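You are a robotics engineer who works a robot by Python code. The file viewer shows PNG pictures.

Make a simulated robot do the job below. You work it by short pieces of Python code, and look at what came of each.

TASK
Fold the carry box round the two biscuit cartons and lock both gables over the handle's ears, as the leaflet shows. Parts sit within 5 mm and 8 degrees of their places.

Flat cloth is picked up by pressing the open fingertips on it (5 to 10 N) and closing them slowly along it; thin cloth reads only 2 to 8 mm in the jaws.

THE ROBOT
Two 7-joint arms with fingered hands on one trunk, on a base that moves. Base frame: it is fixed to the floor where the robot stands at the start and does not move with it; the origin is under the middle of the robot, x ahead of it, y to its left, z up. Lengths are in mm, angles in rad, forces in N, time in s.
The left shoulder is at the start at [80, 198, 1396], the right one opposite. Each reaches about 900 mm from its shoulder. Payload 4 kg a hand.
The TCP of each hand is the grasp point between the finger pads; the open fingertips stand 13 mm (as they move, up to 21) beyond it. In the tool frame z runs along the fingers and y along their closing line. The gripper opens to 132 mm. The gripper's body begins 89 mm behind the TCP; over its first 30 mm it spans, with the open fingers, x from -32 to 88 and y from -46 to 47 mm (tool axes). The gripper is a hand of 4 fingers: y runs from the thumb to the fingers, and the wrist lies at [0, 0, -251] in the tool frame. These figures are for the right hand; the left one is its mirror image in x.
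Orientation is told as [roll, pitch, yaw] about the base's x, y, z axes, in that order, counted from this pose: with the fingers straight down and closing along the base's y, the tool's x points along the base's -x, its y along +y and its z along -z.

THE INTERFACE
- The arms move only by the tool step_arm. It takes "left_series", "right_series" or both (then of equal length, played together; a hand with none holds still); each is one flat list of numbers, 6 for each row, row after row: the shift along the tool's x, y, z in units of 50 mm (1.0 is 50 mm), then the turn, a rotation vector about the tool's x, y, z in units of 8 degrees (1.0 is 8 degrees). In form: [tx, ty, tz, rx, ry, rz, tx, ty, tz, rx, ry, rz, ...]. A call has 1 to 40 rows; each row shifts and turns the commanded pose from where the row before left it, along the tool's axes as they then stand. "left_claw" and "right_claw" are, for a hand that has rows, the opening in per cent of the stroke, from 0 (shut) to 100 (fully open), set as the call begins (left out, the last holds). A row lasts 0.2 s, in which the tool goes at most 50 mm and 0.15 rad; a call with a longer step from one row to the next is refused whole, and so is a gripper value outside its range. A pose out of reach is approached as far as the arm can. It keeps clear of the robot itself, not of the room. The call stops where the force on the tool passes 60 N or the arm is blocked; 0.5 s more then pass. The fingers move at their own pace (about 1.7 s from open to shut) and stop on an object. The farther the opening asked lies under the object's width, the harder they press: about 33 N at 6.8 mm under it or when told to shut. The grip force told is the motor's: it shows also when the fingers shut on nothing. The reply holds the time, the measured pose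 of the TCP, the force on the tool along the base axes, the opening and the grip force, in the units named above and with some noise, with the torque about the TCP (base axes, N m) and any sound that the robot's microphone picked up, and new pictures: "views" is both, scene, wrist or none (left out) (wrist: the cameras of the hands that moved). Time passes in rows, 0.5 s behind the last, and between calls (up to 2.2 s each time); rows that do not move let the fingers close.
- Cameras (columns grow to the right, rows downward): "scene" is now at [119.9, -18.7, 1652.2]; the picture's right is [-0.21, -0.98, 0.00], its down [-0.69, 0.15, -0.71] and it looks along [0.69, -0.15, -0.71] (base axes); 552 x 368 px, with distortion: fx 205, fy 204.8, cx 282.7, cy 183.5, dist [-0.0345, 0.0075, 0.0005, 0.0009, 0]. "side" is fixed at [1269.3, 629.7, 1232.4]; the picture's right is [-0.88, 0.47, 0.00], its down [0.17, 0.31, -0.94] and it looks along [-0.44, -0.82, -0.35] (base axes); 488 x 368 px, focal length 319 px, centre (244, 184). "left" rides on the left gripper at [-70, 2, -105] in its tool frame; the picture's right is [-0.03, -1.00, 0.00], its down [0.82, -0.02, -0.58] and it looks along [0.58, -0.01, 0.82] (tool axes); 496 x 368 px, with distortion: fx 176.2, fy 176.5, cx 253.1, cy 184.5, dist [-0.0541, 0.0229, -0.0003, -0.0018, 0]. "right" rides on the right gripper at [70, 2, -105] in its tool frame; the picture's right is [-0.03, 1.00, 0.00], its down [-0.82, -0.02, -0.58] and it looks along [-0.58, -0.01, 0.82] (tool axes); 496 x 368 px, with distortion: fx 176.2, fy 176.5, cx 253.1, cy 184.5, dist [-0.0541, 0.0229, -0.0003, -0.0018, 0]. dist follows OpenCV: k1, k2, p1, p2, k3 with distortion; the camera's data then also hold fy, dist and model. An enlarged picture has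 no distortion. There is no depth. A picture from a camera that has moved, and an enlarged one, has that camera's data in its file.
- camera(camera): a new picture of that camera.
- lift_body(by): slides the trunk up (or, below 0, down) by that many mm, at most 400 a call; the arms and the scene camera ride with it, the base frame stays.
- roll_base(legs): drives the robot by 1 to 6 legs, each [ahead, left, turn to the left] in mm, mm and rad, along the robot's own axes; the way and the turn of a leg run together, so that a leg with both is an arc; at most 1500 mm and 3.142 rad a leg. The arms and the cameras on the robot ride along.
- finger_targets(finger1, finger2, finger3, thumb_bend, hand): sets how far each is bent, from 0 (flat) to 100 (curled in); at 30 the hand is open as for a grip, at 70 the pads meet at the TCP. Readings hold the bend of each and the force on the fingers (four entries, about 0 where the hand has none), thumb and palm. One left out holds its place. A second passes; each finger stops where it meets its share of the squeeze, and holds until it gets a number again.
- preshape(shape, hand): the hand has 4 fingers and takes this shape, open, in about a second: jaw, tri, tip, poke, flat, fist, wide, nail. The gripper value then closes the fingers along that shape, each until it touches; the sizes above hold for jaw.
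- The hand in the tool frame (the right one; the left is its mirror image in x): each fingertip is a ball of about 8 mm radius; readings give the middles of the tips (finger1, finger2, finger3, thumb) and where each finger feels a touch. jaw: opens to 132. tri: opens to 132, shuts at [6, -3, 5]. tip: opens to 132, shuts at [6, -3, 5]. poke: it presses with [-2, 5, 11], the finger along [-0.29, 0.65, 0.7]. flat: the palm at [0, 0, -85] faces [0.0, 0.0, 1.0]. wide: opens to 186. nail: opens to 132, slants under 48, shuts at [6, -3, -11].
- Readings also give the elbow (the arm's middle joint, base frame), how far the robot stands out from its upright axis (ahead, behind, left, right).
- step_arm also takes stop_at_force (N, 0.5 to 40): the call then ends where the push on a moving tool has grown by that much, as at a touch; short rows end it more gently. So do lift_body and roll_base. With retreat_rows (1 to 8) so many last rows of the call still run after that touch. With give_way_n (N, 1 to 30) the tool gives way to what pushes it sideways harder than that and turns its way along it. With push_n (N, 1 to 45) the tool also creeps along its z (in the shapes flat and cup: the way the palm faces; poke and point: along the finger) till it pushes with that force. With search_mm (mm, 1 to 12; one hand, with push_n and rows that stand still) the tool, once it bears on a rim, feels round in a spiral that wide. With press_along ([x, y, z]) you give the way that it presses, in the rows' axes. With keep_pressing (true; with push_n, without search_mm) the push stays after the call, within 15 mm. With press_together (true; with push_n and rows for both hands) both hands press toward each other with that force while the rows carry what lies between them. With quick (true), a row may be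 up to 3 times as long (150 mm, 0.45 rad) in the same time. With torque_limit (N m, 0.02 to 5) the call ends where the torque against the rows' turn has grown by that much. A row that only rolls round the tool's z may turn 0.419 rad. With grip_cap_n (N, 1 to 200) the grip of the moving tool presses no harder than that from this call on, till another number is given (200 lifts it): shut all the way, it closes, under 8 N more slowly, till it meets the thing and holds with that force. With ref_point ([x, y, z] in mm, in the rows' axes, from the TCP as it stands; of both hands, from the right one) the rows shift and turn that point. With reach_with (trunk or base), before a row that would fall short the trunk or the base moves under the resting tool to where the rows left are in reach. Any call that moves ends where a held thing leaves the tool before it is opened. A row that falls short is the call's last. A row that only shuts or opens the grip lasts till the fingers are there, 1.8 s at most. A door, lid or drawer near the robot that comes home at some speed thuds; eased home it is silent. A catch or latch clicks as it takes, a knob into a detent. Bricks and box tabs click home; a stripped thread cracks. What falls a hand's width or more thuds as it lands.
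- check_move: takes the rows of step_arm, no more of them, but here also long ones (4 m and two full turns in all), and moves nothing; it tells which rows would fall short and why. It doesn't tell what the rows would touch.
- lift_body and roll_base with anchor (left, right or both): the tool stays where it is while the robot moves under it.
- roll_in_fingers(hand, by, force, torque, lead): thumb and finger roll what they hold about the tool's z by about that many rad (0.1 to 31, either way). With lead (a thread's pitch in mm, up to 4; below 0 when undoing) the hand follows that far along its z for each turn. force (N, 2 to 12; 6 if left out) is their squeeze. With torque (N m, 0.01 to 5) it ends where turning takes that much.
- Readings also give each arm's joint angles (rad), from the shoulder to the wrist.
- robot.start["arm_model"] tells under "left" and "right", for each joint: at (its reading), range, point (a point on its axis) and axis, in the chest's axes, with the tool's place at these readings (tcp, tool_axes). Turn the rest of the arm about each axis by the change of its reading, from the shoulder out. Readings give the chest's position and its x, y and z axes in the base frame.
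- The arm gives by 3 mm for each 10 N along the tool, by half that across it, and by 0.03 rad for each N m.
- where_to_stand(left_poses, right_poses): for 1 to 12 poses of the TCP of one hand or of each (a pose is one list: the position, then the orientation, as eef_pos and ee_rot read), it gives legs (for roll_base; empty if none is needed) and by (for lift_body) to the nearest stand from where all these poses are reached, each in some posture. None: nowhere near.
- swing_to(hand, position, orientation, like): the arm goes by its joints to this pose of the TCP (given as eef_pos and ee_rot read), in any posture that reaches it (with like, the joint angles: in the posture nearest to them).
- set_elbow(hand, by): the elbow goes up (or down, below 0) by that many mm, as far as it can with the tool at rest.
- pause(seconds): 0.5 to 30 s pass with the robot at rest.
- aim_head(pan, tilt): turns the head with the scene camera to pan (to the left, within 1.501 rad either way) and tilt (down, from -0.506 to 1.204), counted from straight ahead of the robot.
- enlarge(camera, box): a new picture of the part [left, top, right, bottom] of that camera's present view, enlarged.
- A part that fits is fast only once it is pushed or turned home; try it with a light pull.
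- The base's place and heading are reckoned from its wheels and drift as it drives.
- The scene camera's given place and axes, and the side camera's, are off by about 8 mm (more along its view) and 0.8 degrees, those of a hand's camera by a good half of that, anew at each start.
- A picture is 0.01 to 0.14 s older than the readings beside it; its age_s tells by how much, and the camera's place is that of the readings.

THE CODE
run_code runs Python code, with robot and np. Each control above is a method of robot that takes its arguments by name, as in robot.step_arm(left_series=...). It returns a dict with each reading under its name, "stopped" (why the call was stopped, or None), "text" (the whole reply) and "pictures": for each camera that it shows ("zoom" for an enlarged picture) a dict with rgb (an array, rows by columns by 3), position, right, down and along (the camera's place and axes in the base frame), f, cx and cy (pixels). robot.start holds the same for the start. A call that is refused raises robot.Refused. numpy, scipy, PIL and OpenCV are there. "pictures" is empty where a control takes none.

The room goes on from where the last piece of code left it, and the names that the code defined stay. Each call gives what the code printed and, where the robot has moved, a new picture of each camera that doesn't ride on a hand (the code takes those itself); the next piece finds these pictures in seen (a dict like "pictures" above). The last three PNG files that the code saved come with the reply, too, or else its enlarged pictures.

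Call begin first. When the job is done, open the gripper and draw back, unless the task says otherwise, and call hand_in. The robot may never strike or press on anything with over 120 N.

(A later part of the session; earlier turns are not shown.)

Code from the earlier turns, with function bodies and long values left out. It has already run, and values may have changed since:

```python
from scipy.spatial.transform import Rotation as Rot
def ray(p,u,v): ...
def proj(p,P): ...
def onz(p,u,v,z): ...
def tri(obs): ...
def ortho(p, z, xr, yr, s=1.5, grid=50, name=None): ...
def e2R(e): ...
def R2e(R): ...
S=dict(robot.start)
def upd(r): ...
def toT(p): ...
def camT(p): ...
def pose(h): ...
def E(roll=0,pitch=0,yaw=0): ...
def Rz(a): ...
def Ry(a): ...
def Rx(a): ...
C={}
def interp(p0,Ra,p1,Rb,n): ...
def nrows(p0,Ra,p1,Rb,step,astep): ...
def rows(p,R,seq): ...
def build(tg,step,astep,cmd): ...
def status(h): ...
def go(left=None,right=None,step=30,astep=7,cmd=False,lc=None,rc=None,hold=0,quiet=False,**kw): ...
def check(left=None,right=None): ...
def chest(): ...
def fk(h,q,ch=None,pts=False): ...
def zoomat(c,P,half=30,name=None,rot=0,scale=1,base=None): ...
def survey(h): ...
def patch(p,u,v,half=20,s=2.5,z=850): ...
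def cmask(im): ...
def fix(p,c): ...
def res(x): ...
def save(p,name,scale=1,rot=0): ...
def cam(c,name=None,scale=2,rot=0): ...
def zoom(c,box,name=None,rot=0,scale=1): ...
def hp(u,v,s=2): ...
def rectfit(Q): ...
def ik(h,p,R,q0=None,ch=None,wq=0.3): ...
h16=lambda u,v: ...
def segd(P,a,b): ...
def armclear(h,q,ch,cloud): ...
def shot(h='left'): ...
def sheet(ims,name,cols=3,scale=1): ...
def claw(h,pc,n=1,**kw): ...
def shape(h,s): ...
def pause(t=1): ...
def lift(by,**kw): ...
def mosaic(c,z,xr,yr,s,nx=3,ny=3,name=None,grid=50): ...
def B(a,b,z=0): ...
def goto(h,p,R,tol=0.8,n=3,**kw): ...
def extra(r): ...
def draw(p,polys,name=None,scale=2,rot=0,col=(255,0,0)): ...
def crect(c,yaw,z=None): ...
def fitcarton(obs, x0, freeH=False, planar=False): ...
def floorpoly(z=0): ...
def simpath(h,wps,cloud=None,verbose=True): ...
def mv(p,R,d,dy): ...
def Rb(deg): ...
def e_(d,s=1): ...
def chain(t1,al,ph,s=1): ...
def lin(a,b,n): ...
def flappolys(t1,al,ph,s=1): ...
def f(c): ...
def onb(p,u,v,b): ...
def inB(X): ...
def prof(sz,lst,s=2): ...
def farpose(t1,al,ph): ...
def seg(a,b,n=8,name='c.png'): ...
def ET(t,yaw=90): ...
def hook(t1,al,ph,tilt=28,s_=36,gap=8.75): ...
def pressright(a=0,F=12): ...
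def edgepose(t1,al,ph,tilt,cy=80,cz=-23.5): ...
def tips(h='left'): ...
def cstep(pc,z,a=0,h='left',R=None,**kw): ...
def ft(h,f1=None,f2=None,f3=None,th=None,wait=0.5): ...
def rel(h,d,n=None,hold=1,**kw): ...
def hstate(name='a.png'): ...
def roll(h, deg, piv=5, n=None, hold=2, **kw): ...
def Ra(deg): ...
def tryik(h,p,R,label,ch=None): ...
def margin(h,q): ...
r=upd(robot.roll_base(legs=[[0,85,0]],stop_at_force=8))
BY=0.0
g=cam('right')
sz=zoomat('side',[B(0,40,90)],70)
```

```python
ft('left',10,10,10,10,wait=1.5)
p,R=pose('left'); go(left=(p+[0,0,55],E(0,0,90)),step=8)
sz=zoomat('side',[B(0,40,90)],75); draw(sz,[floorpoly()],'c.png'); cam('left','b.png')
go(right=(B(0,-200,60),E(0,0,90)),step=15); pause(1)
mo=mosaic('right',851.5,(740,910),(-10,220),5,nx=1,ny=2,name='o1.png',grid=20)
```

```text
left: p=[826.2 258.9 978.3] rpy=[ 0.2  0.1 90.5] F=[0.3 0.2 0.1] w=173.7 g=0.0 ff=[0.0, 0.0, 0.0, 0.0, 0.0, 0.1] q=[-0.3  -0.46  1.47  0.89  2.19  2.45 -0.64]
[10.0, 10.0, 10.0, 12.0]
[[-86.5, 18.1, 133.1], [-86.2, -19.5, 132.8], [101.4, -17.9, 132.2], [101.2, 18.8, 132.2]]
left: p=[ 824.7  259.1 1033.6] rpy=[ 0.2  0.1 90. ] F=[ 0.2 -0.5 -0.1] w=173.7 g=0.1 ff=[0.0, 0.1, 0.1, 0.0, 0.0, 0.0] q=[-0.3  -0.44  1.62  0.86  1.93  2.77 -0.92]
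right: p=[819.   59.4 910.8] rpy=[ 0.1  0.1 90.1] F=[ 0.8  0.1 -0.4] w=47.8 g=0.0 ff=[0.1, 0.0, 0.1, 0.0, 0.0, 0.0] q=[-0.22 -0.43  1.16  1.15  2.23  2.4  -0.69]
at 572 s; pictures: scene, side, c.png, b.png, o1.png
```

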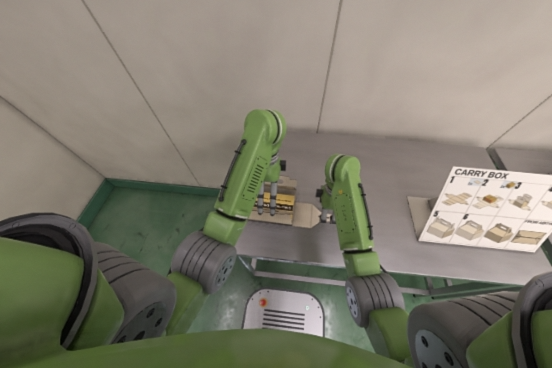

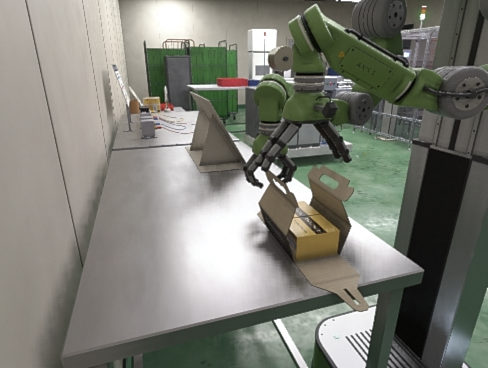

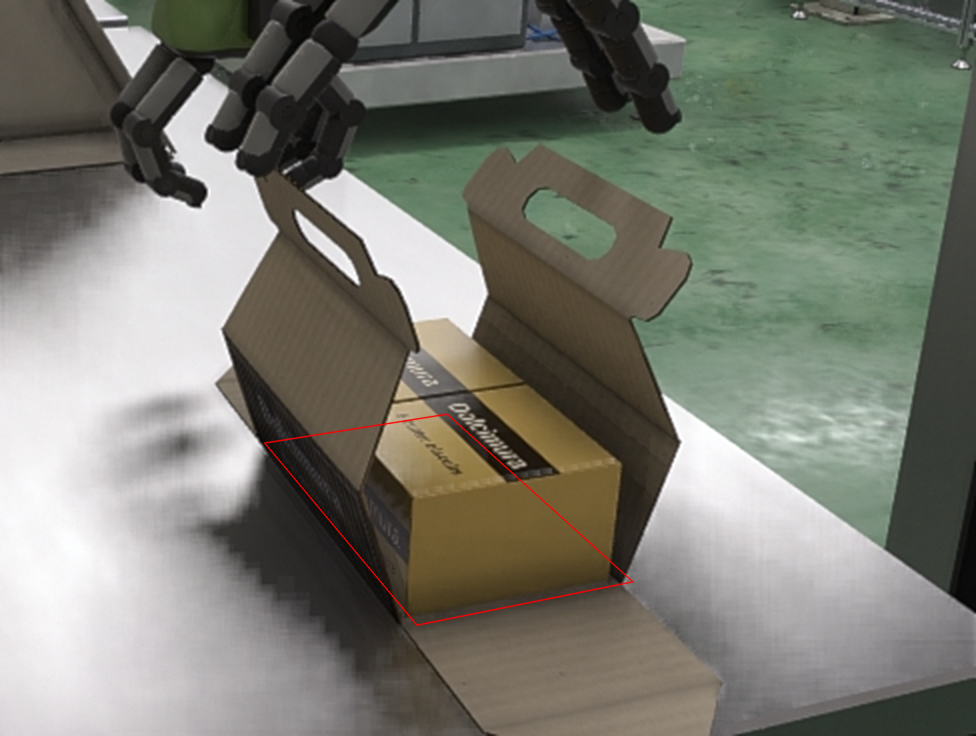

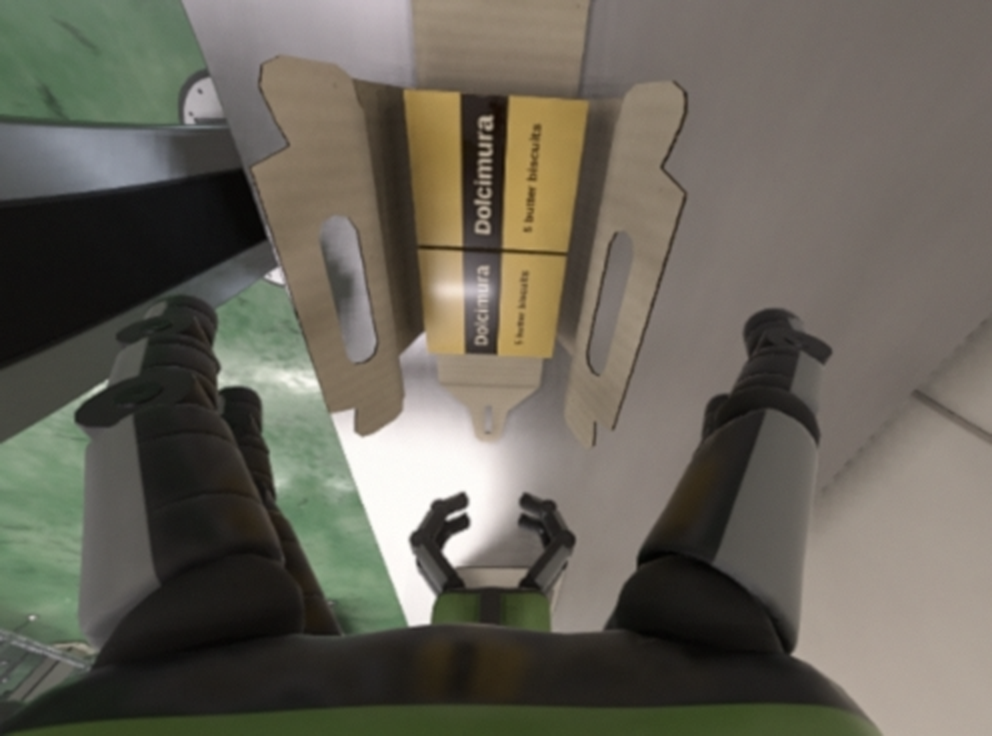

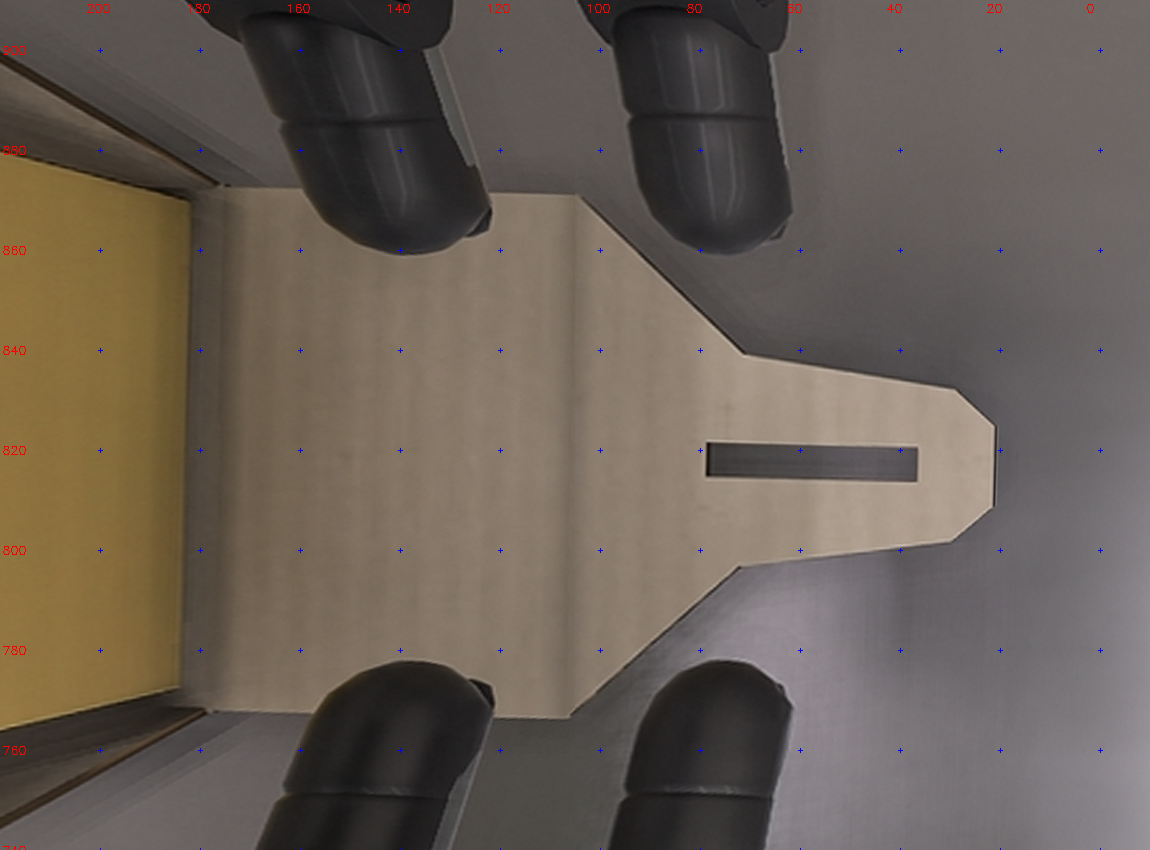

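```python
import inspect
status('left');status('right')
```

```text
left: p=[ 825.   259.1 1033.8] rpy=[ 0.3 -0.  90. ] F=[ 0.2 -0.6 -0.4] w=173.7 g=0.1 ff=[0.0, 0.1, 0.1, 0.0, 0.1, 0.0] q=[-0.3  -0.44  1.64  0.84  1.92  2.78 -0.92]
right: p=[819.1  59.  910.7] rpy=[ 0.1  0.1 90. ] F=[0.5 0.4 0.2] w=47.8 g=0.1 ff=[0.1, 0.0, 0.0, 0.0, 0.0, 0.0] q=[-0.22 -0.43  1.16  1.15  2.23  2.4  -0.69]
at 572 s; pictures: none, as the robot has not moved
```

```python
BOX=np.array([822.2,260,851.5]); BY=-1.2
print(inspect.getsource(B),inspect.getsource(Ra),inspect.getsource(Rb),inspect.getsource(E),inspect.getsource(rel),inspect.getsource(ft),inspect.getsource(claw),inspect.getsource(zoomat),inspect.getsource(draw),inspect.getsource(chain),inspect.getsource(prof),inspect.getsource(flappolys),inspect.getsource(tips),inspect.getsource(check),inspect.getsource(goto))
ps=cam('side','a.png'); pc=cam('scene','b.png'); pr=cam('right','c.png')
```

```text
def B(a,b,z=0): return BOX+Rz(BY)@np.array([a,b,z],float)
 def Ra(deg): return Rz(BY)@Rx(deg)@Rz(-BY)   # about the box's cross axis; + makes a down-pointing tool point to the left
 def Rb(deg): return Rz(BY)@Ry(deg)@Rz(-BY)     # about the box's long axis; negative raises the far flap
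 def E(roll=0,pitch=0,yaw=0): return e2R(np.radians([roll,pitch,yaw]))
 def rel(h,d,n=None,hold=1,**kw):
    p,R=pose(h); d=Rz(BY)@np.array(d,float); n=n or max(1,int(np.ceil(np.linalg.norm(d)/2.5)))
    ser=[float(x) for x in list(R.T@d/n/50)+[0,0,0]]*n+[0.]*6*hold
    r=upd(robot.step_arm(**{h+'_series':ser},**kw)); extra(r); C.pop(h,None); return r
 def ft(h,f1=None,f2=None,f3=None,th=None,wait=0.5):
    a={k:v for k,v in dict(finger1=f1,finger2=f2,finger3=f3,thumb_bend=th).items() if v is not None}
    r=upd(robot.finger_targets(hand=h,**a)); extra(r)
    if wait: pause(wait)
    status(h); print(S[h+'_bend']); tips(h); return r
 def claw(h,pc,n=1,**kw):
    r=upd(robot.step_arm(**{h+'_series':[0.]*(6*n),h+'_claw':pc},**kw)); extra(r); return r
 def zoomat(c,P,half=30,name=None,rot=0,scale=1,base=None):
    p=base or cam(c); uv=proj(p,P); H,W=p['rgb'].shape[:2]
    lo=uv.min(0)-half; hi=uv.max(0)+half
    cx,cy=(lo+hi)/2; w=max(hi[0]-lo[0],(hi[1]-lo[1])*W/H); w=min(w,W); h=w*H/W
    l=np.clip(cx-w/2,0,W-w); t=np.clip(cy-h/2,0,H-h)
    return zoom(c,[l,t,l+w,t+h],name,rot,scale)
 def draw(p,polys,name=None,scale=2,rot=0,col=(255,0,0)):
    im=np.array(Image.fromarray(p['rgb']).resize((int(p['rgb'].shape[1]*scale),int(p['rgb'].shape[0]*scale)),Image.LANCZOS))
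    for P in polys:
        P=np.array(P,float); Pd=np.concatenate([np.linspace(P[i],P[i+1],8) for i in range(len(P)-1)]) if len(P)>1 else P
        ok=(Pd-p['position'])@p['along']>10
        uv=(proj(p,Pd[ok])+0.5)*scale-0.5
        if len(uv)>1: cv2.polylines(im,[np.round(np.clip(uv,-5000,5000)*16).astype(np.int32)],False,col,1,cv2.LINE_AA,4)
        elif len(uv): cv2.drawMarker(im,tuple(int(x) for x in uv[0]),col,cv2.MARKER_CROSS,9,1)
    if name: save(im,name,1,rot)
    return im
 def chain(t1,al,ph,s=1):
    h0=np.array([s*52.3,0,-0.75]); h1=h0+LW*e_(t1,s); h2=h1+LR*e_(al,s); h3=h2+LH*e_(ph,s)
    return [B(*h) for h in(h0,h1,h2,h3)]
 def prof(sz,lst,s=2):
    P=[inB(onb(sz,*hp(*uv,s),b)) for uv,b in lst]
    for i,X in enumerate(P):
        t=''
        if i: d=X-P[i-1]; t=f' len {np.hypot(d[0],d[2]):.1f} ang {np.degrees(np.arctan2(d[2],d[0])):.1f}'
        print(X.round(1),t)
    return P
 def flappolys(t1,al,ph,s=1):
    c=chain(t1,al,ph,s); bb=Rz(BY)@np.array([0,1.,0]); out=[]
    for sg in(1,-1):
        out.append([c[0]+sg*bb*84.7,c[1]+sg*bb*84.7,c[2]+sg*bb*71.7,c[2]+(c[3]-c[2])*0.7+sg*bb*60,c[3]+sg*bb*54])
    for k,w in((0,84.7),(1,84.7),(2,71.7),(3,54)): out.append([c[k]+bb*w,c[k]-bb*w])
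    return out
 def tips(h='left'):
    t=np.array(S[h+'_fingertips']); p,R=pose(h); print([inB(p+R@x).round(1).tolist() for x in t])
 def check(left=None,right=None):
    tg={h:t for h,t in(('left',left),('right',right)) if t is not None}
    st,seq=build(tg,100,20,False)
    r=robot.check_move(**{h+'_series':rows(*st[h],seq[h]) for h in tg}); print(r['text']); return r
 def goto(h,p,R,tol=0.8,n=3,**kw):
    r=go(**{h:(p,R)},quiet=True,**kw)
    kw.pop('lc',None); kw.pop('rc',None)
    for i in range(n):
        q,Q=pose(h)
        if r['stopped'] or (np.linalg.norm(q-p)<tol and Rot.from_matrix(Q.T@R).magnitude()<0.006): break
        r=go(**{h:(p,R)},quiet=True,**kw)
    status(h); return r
at 572 s; pictures: a.png, b.png, c.png
```

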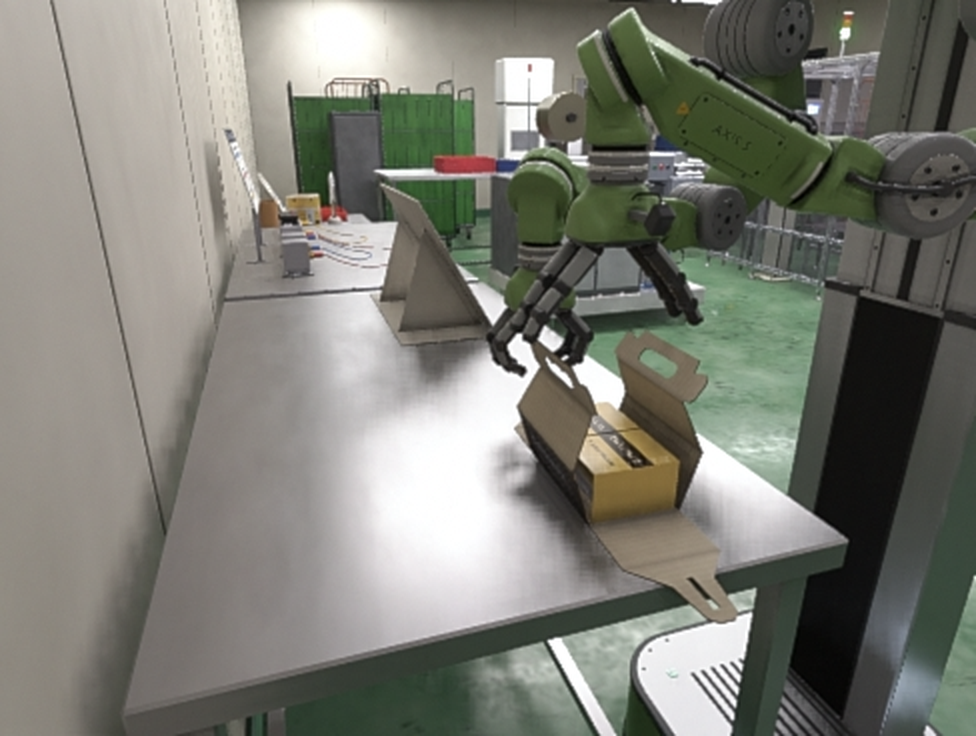

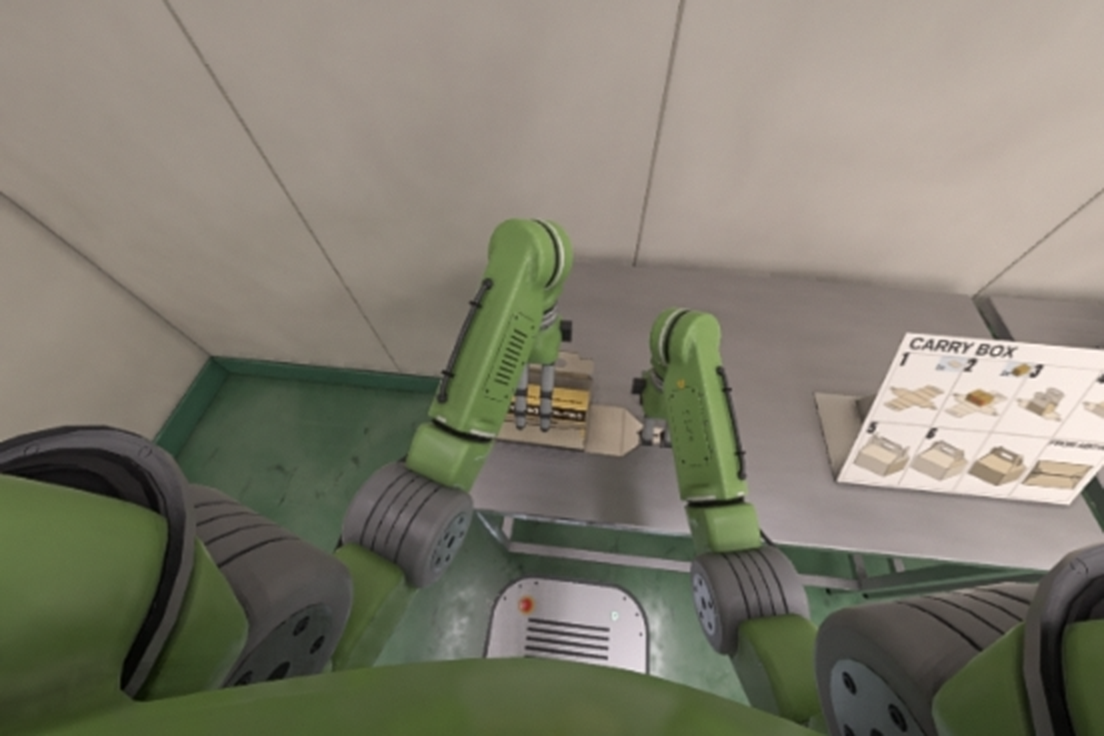

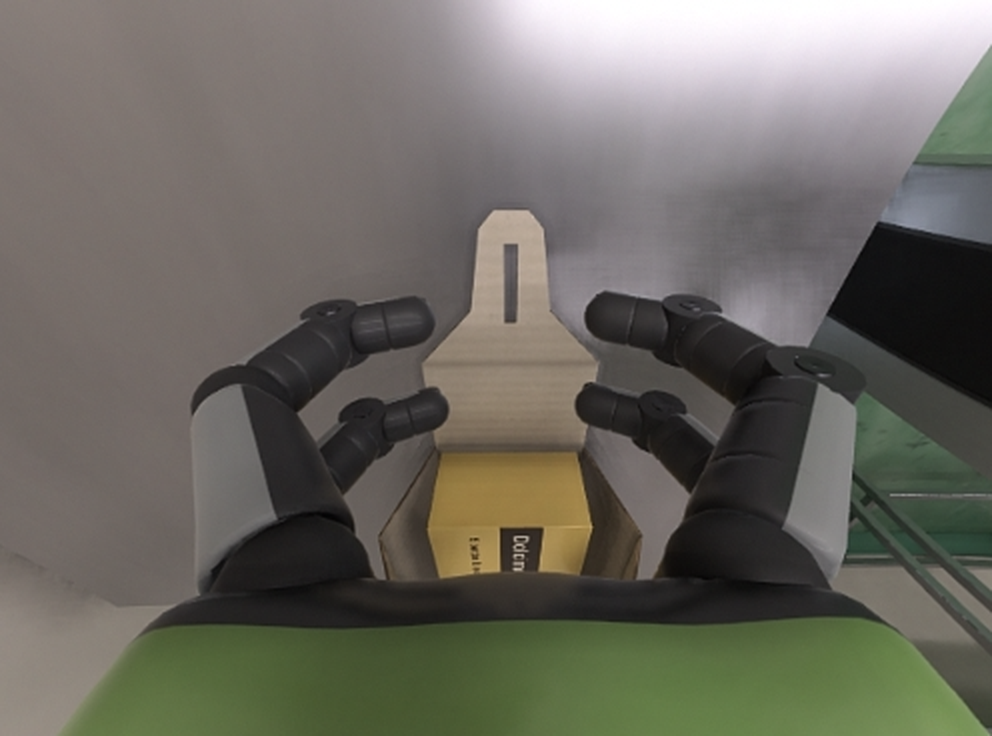

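```python
z=zoom('scene',[405,160,552,258],'a.png',scale=2)
import os,glob
print(os.getcwd(), sorted(glob.glob('*.png')))
```

```text
/workdir/runs/start0 ['a.png', 'b.png', 'c.png', 'left.png', 'o1.png', 'o2.png', 'o3.png', 'right.png']
at 572 s; pictures: a.png
```

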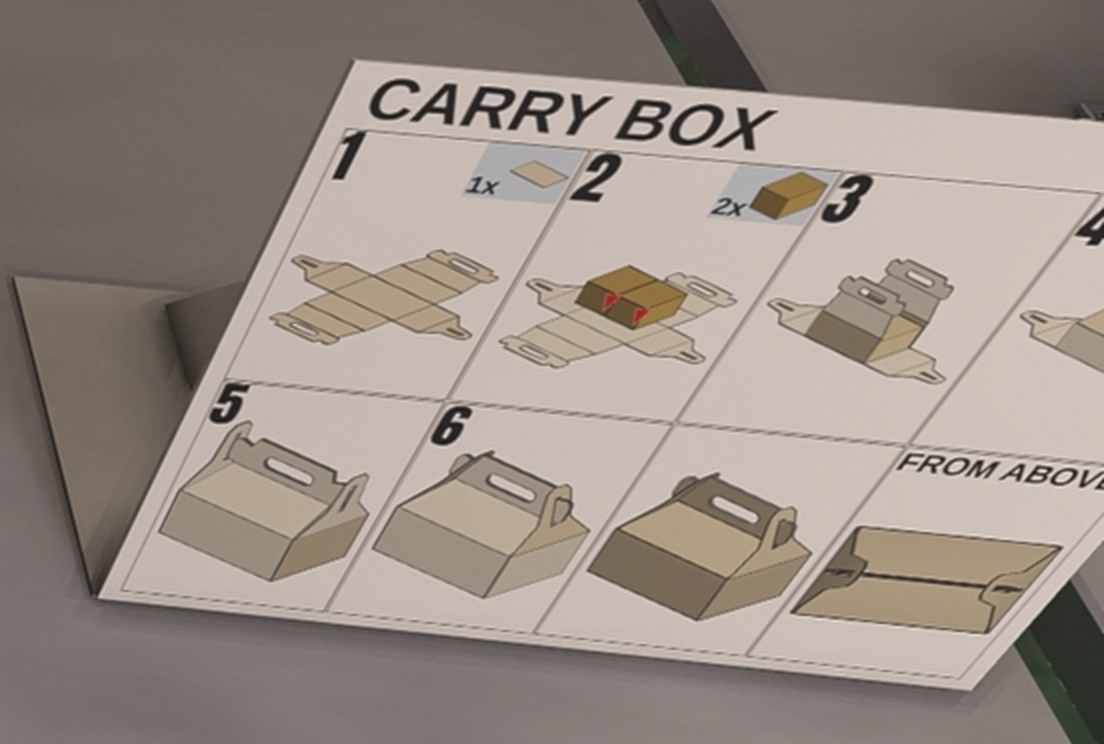

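```python
print(np.array(S['right_fingertips']).round(1))
Rv=E(0,0,90+BY)
check(left=(B(0,250,200),Rv))
r=go(left=[(B(0,0,205),Rv),(B(0,250,205),Rv)],right=[(B(0,-211,50),Rv),(B(0,-211,14),Rv)])
goto('right',B(0,-211,14),Rv)
tips('right')
pr=cam('right'); 
gab=[[B(52.3,-85.5),B(52.3,-155.5),B(21,-189),B(15.3,-230.5),B(8,-239.2),B(-8,-239.2),B(-15.3,-230.5),B(-21,-189),B(-52.3,-155.5),B(-52.3,-85.5),B(52.3,-85.5)],[B(0,-181.5),B(0,-223.7)]]
draw(pr,gab,'a.png')
```

```text
[[ 17.7  30.9 -10.2]
 [-17.6  30.1 -11.3]
 [-18.4 -32.5 -11.1]
 [ 17.6 -32.2 -10.2]]
left hand would fall short: row 1, 2, 3 (row 1: joint 3, 6 at its end (1 is at the shoulder); short by 21.0 mm and 0.0 rad; another posture of the arm reaches the last pose; with reach_with the robot looks for a place from which the rows are in reach)
left fingertips at the last pose, as now bent (base frame): [[816.0, 391.0, 1055.0], [809.0, 356.0, 1055.0], [993.0, 319.0, 1057.0], [1001.0, 354.0, 1057.0]]
left: p=[ 823.9  258.4 1043.5] rpy=[-0.3  0.  89.6] F=[-1.2  0.1  0.2] w=173.7 g=0.0 ff=[0.1, 0.0, 0.1, 0.0, 0.0, 0.0] q=[-0.3  -0.44  1.66  0.85  1.85  2.86 -1.  ]
right: p=[819.1  50.  904.1] rpy=[ 0.1  0.  89. ] F=[-0.4  0.2  0.1] w=47.8 g=0.1 ff=[0.1, 0.0, 0.0, 0.1, 0.0, 0.0] q=[-0.19 -0.44  1.14  1.16  2.25  2.38 -0.69]
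right: p=[818.8  47.  865.1] rpy=[-0.2  0.1 88.6] F=[-0.1  0.1  0.7] w=47.8 g=0.0 ff=[0.0, 0.1, 0.0, 0.0, 0.1, 0.1] q=[-0.19 -0.4   1.    1.18  2.34  2.24 -0.58]
[[-29.9, -230.6, 23.7], [-29.0, -195.3, 24.8], [33.6, -194.7, 24.8], [33.2, -230.7, 23.9]]
at 575 s; pictures: scene, side, a.png
```

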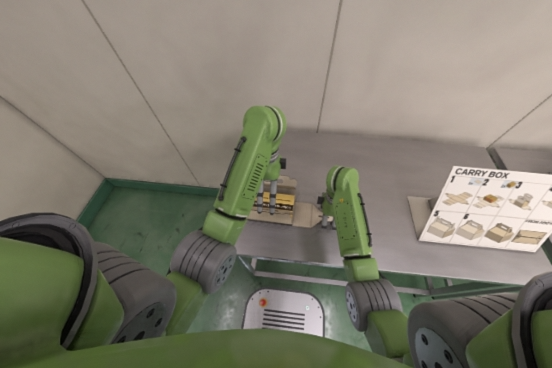

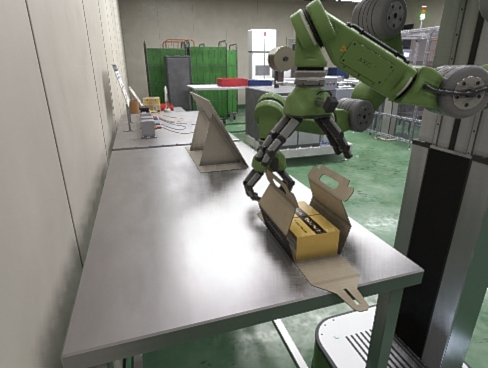

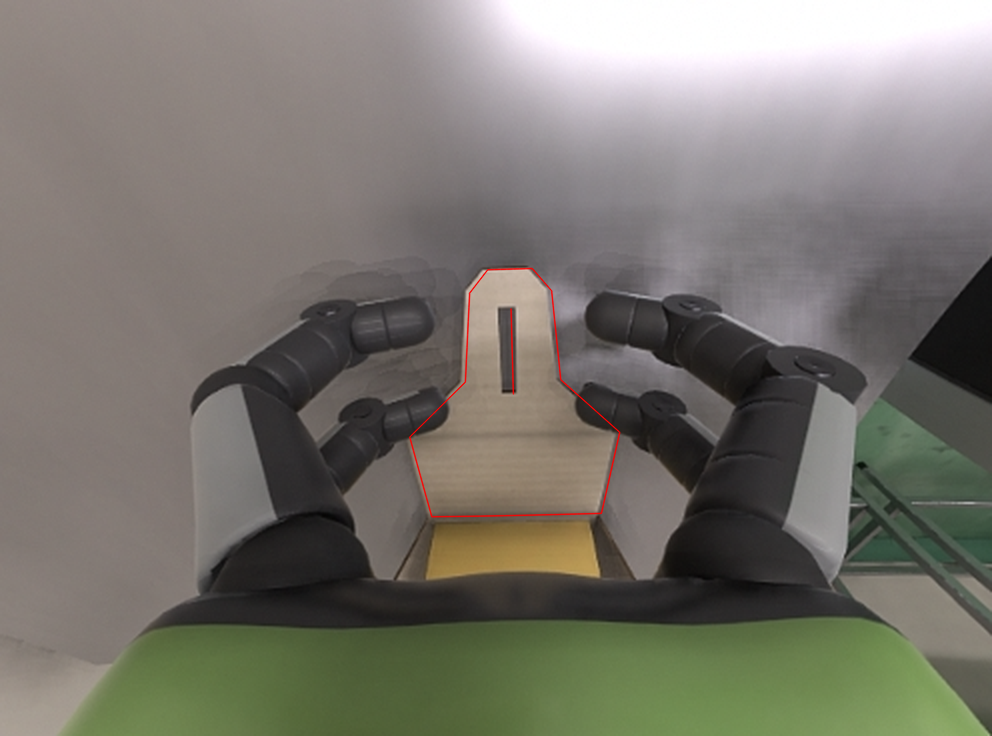

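```python
print(chest())
tips('left')
for tgt in [[(B(0,0,180),Rv),(B(0,120,175),Rv),(B(0,260,160),Rv)],[(B(0,0,180),Rv),(B(0,120,175),Ra(-15)@Rv),(B(0,260,160),Ra(-25)@Rv)]]:
    check(left=tgt)
```

```text
(array([ 377.46,  175.1 , 1357.3 ]), array([[ 1., -0.,  0.],
       [ 0.,  1., -0.],
       [-0.,  0.,  1.]]))
[[-92.3, 16.3, 197.2], [-91.8, -21.3, 196.9], [95.8, -18.8, 198.1], [95.4, 17.9, 198.1]]
every row is in reach
left fingertips at the last pose, as now bent (base frame): [[820.0, 402.0, 1016.0], [813.0, 366.0, 1015.0], [997.0, 329.0, 1017.0], [1004.0, 364.0, 1017.0]]
every row is in reach
left fingertips at the last pose, as now bent (base frame): [[820.0, 402.0, 1008.0], [814.0, 370.0, 1022.0], [998.0, 333.0, 1024.0], [1004.0, 365.0, 1009.0]]
at 575 s; pictures: scene, side
```

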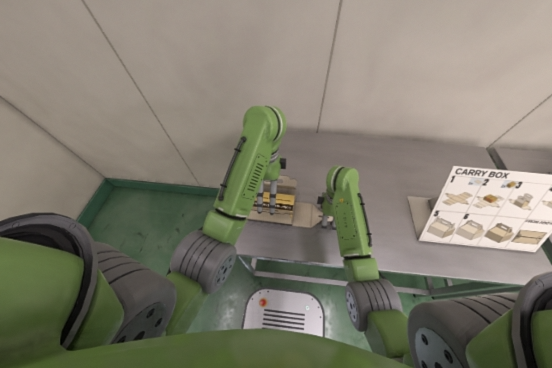

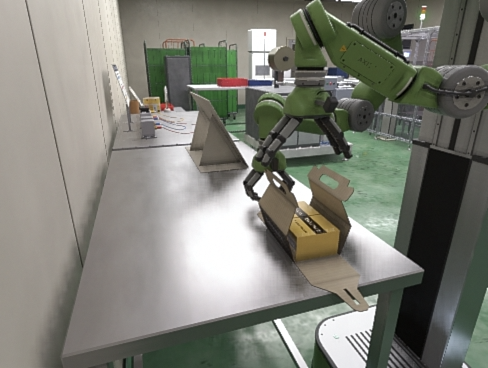

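```python
r=go(left=[(B(0,0,182),Rv),(B(0,120,178),Ra(-15)@Rv),(B(0,260,160),Ra(-25)@Rv)])
goto('right',B(-0.5,-211,2),Rv,step=6)
tips('right')
pr=cam('right'); draw(pr,gab,'a.png')
```

```text
left: p=[ 830.   522.1 1010.6] rpy=[-0.1 25.3 88.5] F=[ 0.3  0.7 -0.5] w=173.7 g=0.0 ff=[0.0, 0.0, 0.0, 0.1, 0.0, 0.0] q=[ 0.6  -0.13  1.54  0.41  2.29  2.82 -1.74]
right: p=[816.9  47.4 853.6] rpy=[ 0.1  0.2 89.1] F=[ 0.4 -0.   0.6] w=47.8 g=0.0 ff=[0.0, 0.1, 0.1, 0.1, 0.0, 0.0] q=[-0.19 -0.38  0.97  1.18  2.36  2.2  -0.57]
[[-31.6, -230.5, 12.4], [-31.0, -195.2, 13.4], [31.6, -194.1, 13.1], [31.5, -230.1, 12.3]]
at 580 s; pictures: scene, side, a.png
```

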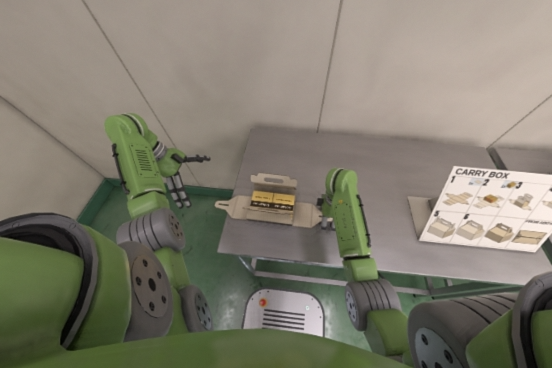

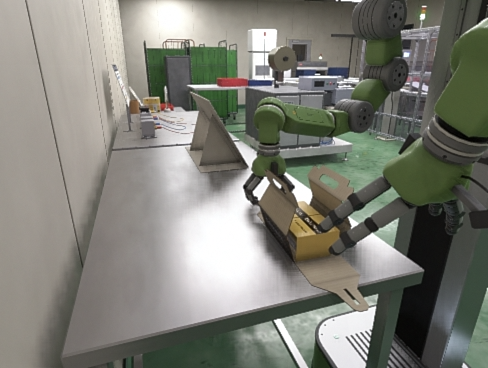

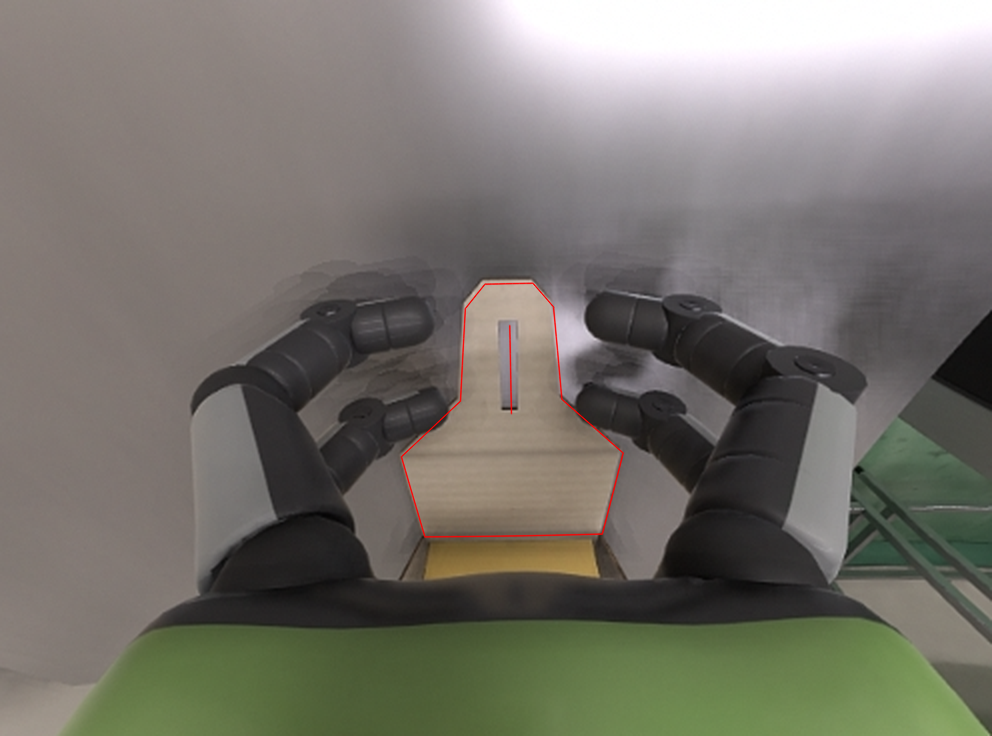

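```python
r=rel('right',[0,0,-9],n=6,stop_at_force=2.5); print(r['stopped']); status('right')
r=upd(robot.step_arm(right_series=[0.]*6*3,push_n=3)); print(r['stopped']); status('right'); tips('right')
r=upd(robot.step_arm(right_series=[0.]*6*10,push_n=3,right_claw=0,grip_cap_n=5)); extra(r); print(r['stopped']); status('right'); tips('right')
pr=cam('right'); draw(pr,gab,'a.png')
```

```text
STOP: stopped in row 5 (right hand): the force on the tool changed by as much as was asked; the commanded pose now lies on the row's line, as far along as the tool got
stopped in row 5 (right hand): the force on the tool changed by as much as was asked; the commanded pose now lies on the row's line, as far along as the tool got
right: p=[816.8  48.2 847.2] rpy=[ 0.1  0.2 89.1] F=[ 0.1 -0.2  0.5] w=48.2 g=0.0 ff=[0.0, 0.0, 0.1, 0.0, 0.1, 0.0] q=[-0.19 -0.38  0.96  1.17  2.37  2.18 -0.56]
None
right: p=[816.9  48.  846.9] rpy=[ 0.1  0.2 89.1] F=[-0.7 -0.4  3.7] w=48.3 g=0.1 ff=[1.9, 0.7, 0.7, 0.1, 0.3, 0.0] q=[-0.19 -0.38  0.95  1.17  2.37  2.18 -0.56]
[[-32.2, -229.3, 6.9], [-33.6, -194.8, 6.1], [31.6, -193.5, 6.4], [31.4, -229.5, 5.6]]
None
right: p=[816.3  49.7 846.7] rpy=[ 0.1  0.3 89. ] F=[-0.7  0.6  3.6] w=30.3 g=4.9 ff=[5.8, 3.6, 7.1, 0.0, 2.4, 0.0] q=[-0.19 -0.38  0.95  1.18  2.38  2.18 -0.55]
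[[-20.5, -228.0, 6.5], [-25.9, -192.3, 6.5], [26.0, -191.5, 6.4], [21.2, -228.3, 5.7]]
at 585 s; pictures: scene, side, a.png
```

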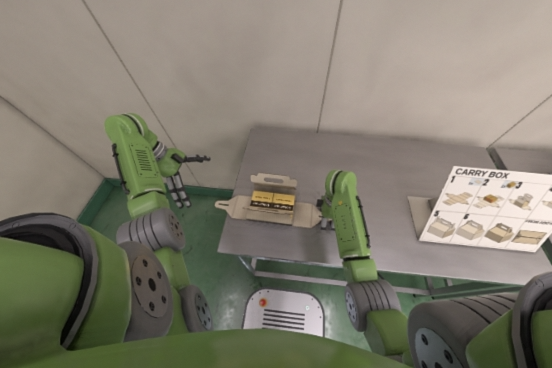

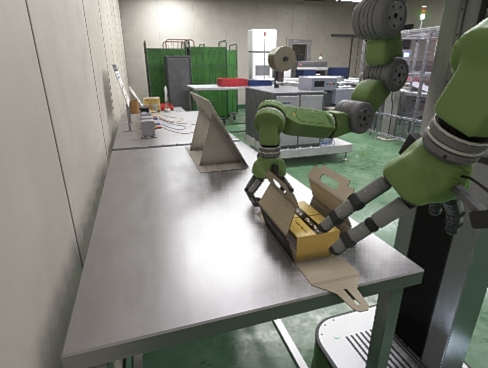

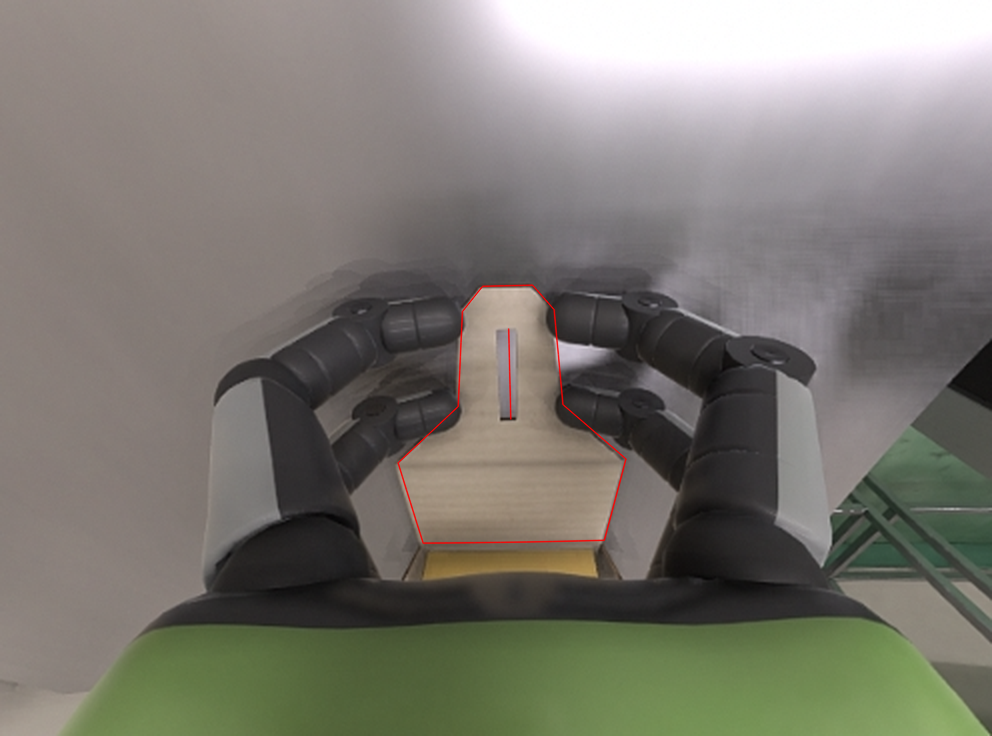

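```python
claw('right',0,n=3,grip_cap_n=8)
p0,R0=pose('right'); HR=B(0,-85.5,-0.75)
p0=p0+np.array([0,0,0.7])
def arcR(th): return (HR+Ra(-th)@(p0-HR),Ra(-th)@R0)
def gabpoly(t1,t2,s=-1):
    # t1: end wall's angle from flat, t2: gable's absolute angle from flat
    def P(a,r):
        if r<=70: d=r*np.array([np.cos(np.radians(t1)),np.sin(np.radians(t1))])
        else: d=70*np.array([np.cos(np.radians(t1)),np.sin(np.radians(t1))])+(r-70)*np.array([np.cos(np.radians(t2)),np.sin(np.radians(t2))])
        return B(a,s*(85.5+d[0]),d[1]-0.75*(t1>5))
    o=[(52.3,0),(52.3,70),(21,103.5),(15.3,145),(8,153.7)]
    return [[P(a,r) for a,r in o]+[P(-a,r) for a,r in o[::-1]]+[P(*o[0])],[P(52.3,70),P(-52.3,70)],[P(3.4,96),P(3.4,138.2),P(-3.4,138.2),P(-3.4,96),P(3.4,96)]]
check(right=[arcR(t) for t in (10,20,30,40,50)])
r=go(right=[arcR(t) for t in (2,4,6,8,10,12)],hold=1)
pr=cam('right'); draw(pr,gabpoly(12,12),'a.png')
z=zoomat('scene',[B(0,-240),B(0,100),B(0,0,150)],15); draw(z,gabpoly(12,12)+floorpoly(),'b.png',scale=1.5)
```

```text
right hand would fall short: row 8, 9 (row 8: joint 4, 6 at its end (1 is at the shoulder); short by 4.0 mm and 0.035 rad; the last pose is in reach with the trunk moved by -50.0 mm; with reach_with the robot looks for a place from which the rows are in reach)
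right fingertips at the last pose, as now bent (base frame): [[853.0, -86.0, 964.0], [877.0, -85.0, 936.0], [868.0, -135.0, 936.0], [846.0, -126.0, 964.0]]
right: p=[819.1  49.5 872.5] rpy=[-0.3 12.3 -0. ] F=[-0.3 -0.2 -1. ] w=29.5 g=8.0 ff=[5.1, 5.6, 6.3, 0.0, 4.9, 0.1] q=[-0.17 -0.16  0.89  1.04  2.1   2.62  0.67]
Traceback (most recent call last):
  File "code106", line 17, in <module>
    z=zoomat('scene',[B(0,-240),B(0,100),B(0,0,150)],15); draw(z,gabpoly(12,12)+floorpoly(),'b.png',scale=1.5)
                                                          ~~~~^^^^^^^^^^^^^^^^^^^^^^^^^^^^^^^^^^^^^^^^^^^^^^^^
  File "code30", line 7, in draw
    ok=(Pd-p['position'])@p['along']>10
        ~~^~~~~~~~~~~~~~
ValueError: operands could not be broadcast together with shapes (16,) (3,)
at 590 s; pictures: scene, side, a.png
```

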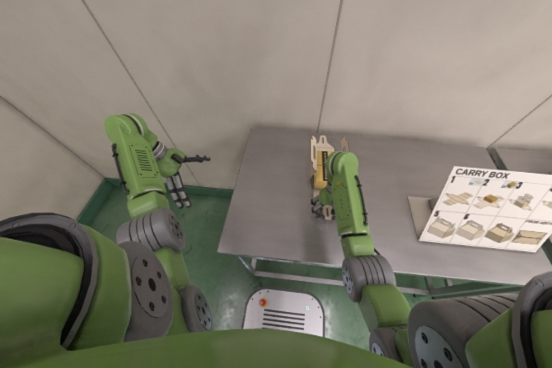

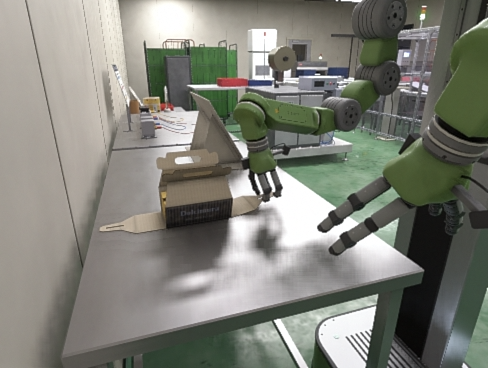

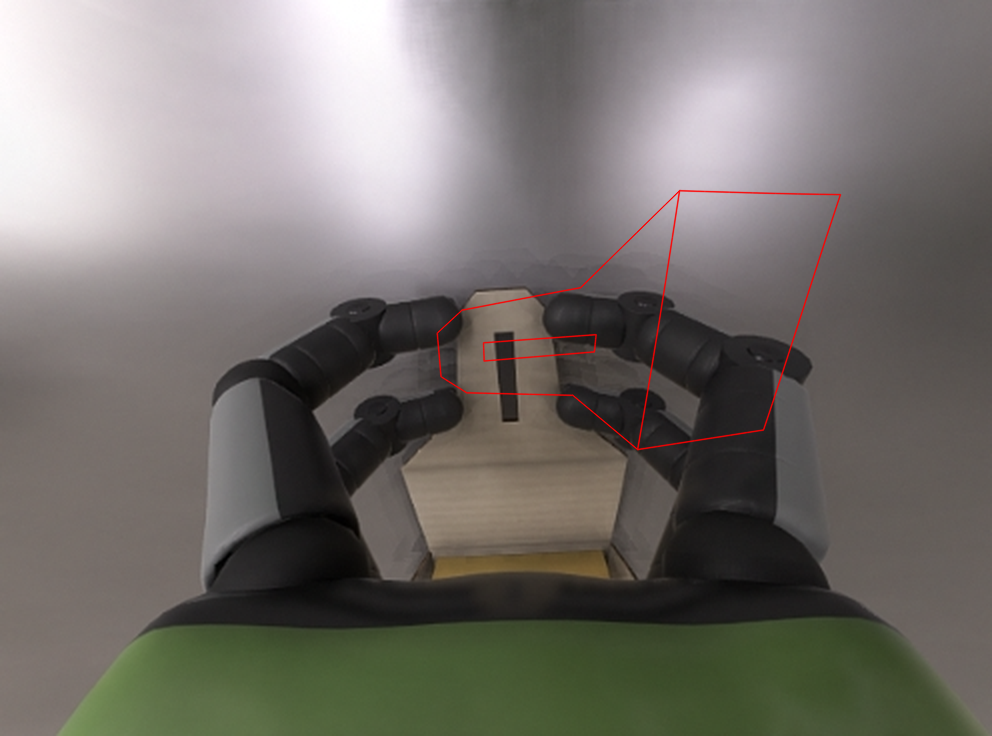

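```python
import types
used=set()
for n,f in list(globals().items()):
    if isinstance(f,types.FunctionType) and f.__globals__ is globals():
        def names(co):
            s=set(co.co_names)
            for c in co.co_consts:
                if isinstance(c,types.CodeType): s|=names(c)
            return s
        for k in names(f.__code__):
            if k in globals() and not isinstance(globals()[k],(types.FunctionType,types.ModuleType)): used.add((k))
print(sorted(used))
print(S['right_eef_pos'] if 'right_eef_pos' in S else list(S.keys()), S.get('right_ee_rot'))
```

```text
['AM', 'BOX', 'BY', 'C', 'CAL', 'CH', 'FE', 'HR', 'LH', 'LR', 'LW', 'OBS', 'R0', 'RT', 'Rg', 'Rh', 'Rot', 'Rv', 'S', 'T', 'VIEWS', 'ims', 'keys', 'p0', 'pg_rel', 'pts', 'r_', 'robot', 'x', 'z2T']
[814.9, -96.3, 872.5] [0.001, 0.209, -0.178]
at 590 s; pictures: none, as the robot has not moved
```

```python
_RREF=np.diag([-1.,1.,-1.]); R0=_RREF.copy()
def e2R(e): return Rot.from_euler('xyz',e).as_matrix()@_RREF
def R2e(R): return Rot.from_matrix(R@_RREF.T).as_euler('xyz')
C.clear()
status('right'); status('left'); print(Rv.round(3), pose('right')[1].round(3))
z=zoom('side',[90,120,310,286],'a.png',scale=2)
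z=zoom('scene',[270,120,400,230],'b.png',scale=2)
```

```text
right: p=[819.1  49.5 872.5] rpy=[ 0.1 12.  -0. ] F=[-0.3 -0.2 -1. ] w=29.5 g=8.0 ff=[5.1, 5.6, 6.3, 0.0, 4.9, 0.1] q=[-0.17 -0.16  0.89  1.04  2.1   2.62  0.67]
left: p=[ 830.3  521.9 1010.4] rpy=[-0.1 25.3 88.5] F=[ 0.1 -0.9  0.5] w=173.7 g=0.0 ff=[0.1, 0.0, 0.0, 0.0, 0.0, 0.1] q=[ 0.6  -0.14  1.54  0.41  2.29  2.82 -1.74]
[[-0.02 -1.    0.  ]
 [-1.    0.02  0.  ]
 [ 0.    0.   -1.  ]] [[-0.98  0.   -0.21]
 [ 0.    1.    0.  ]
 [ 0.21  0.   -0.98]]
at 590 s; pictures: a.png, b.png
```

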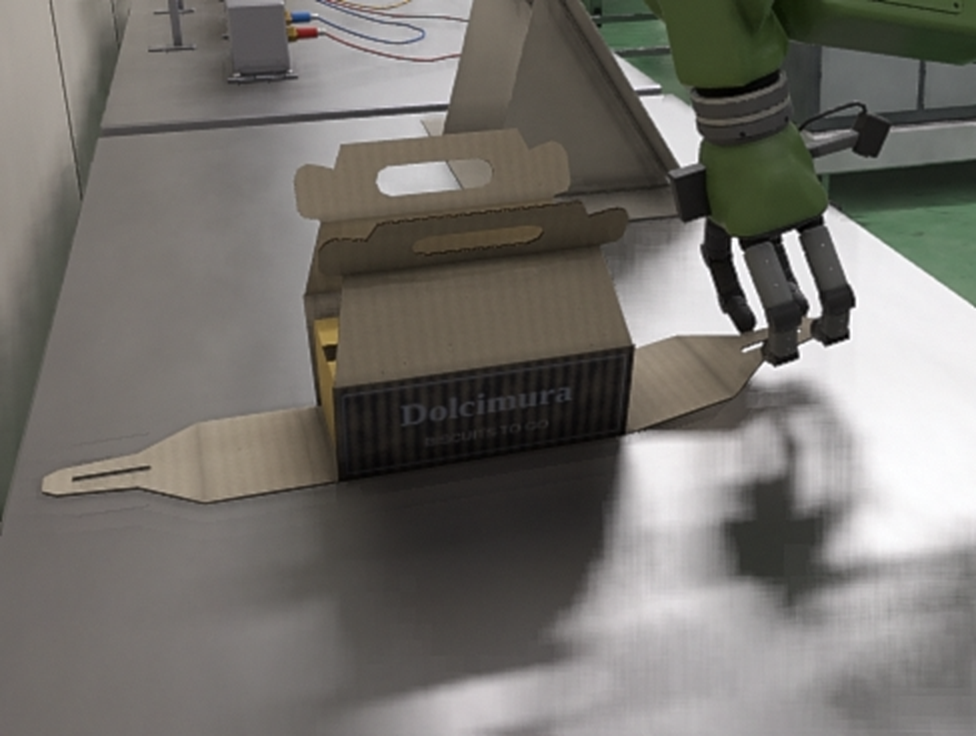

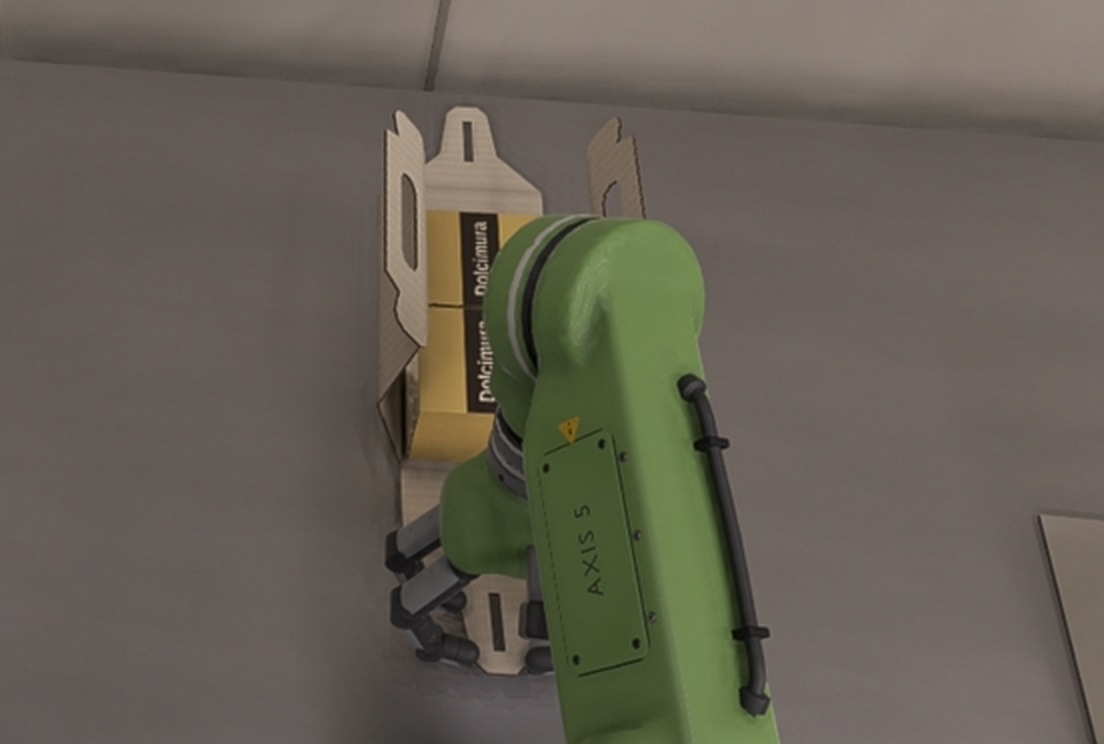

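```python
_p,_Q=pose('right')
wp=[(_p,Rz(t)@_Q) for t in (10,20,30)]
check(right=[(_p,Rz(t)@_Q) for t in (30,60,88.8)])
r=go(right=wp,astep=2.5,hold=1)
pr=cam('right','a.png')
```

```text
every row is in reach
right fingertips at the last pose, as now bent (base frame): [[794.0, -109.0, 887.0], [795.0, -74.0, 879.0], [844.0, -84.0, 880.0], [834.0, -118.0, 887.0]]
right: p=[817.7  47.4 871.5] rpy=[-0.1 12.1 29.9] F=[ 0.3 -0.5  0.3] w=29.3 g=8.4 ff=[4.9, 5.8, 7.3, 0.0, 4.3, 0.0] q=[-0.23 -0.2   0.99  0.96  2.06  2.54  0.25]
at 592 s; pictures: scene, side, a.png
```

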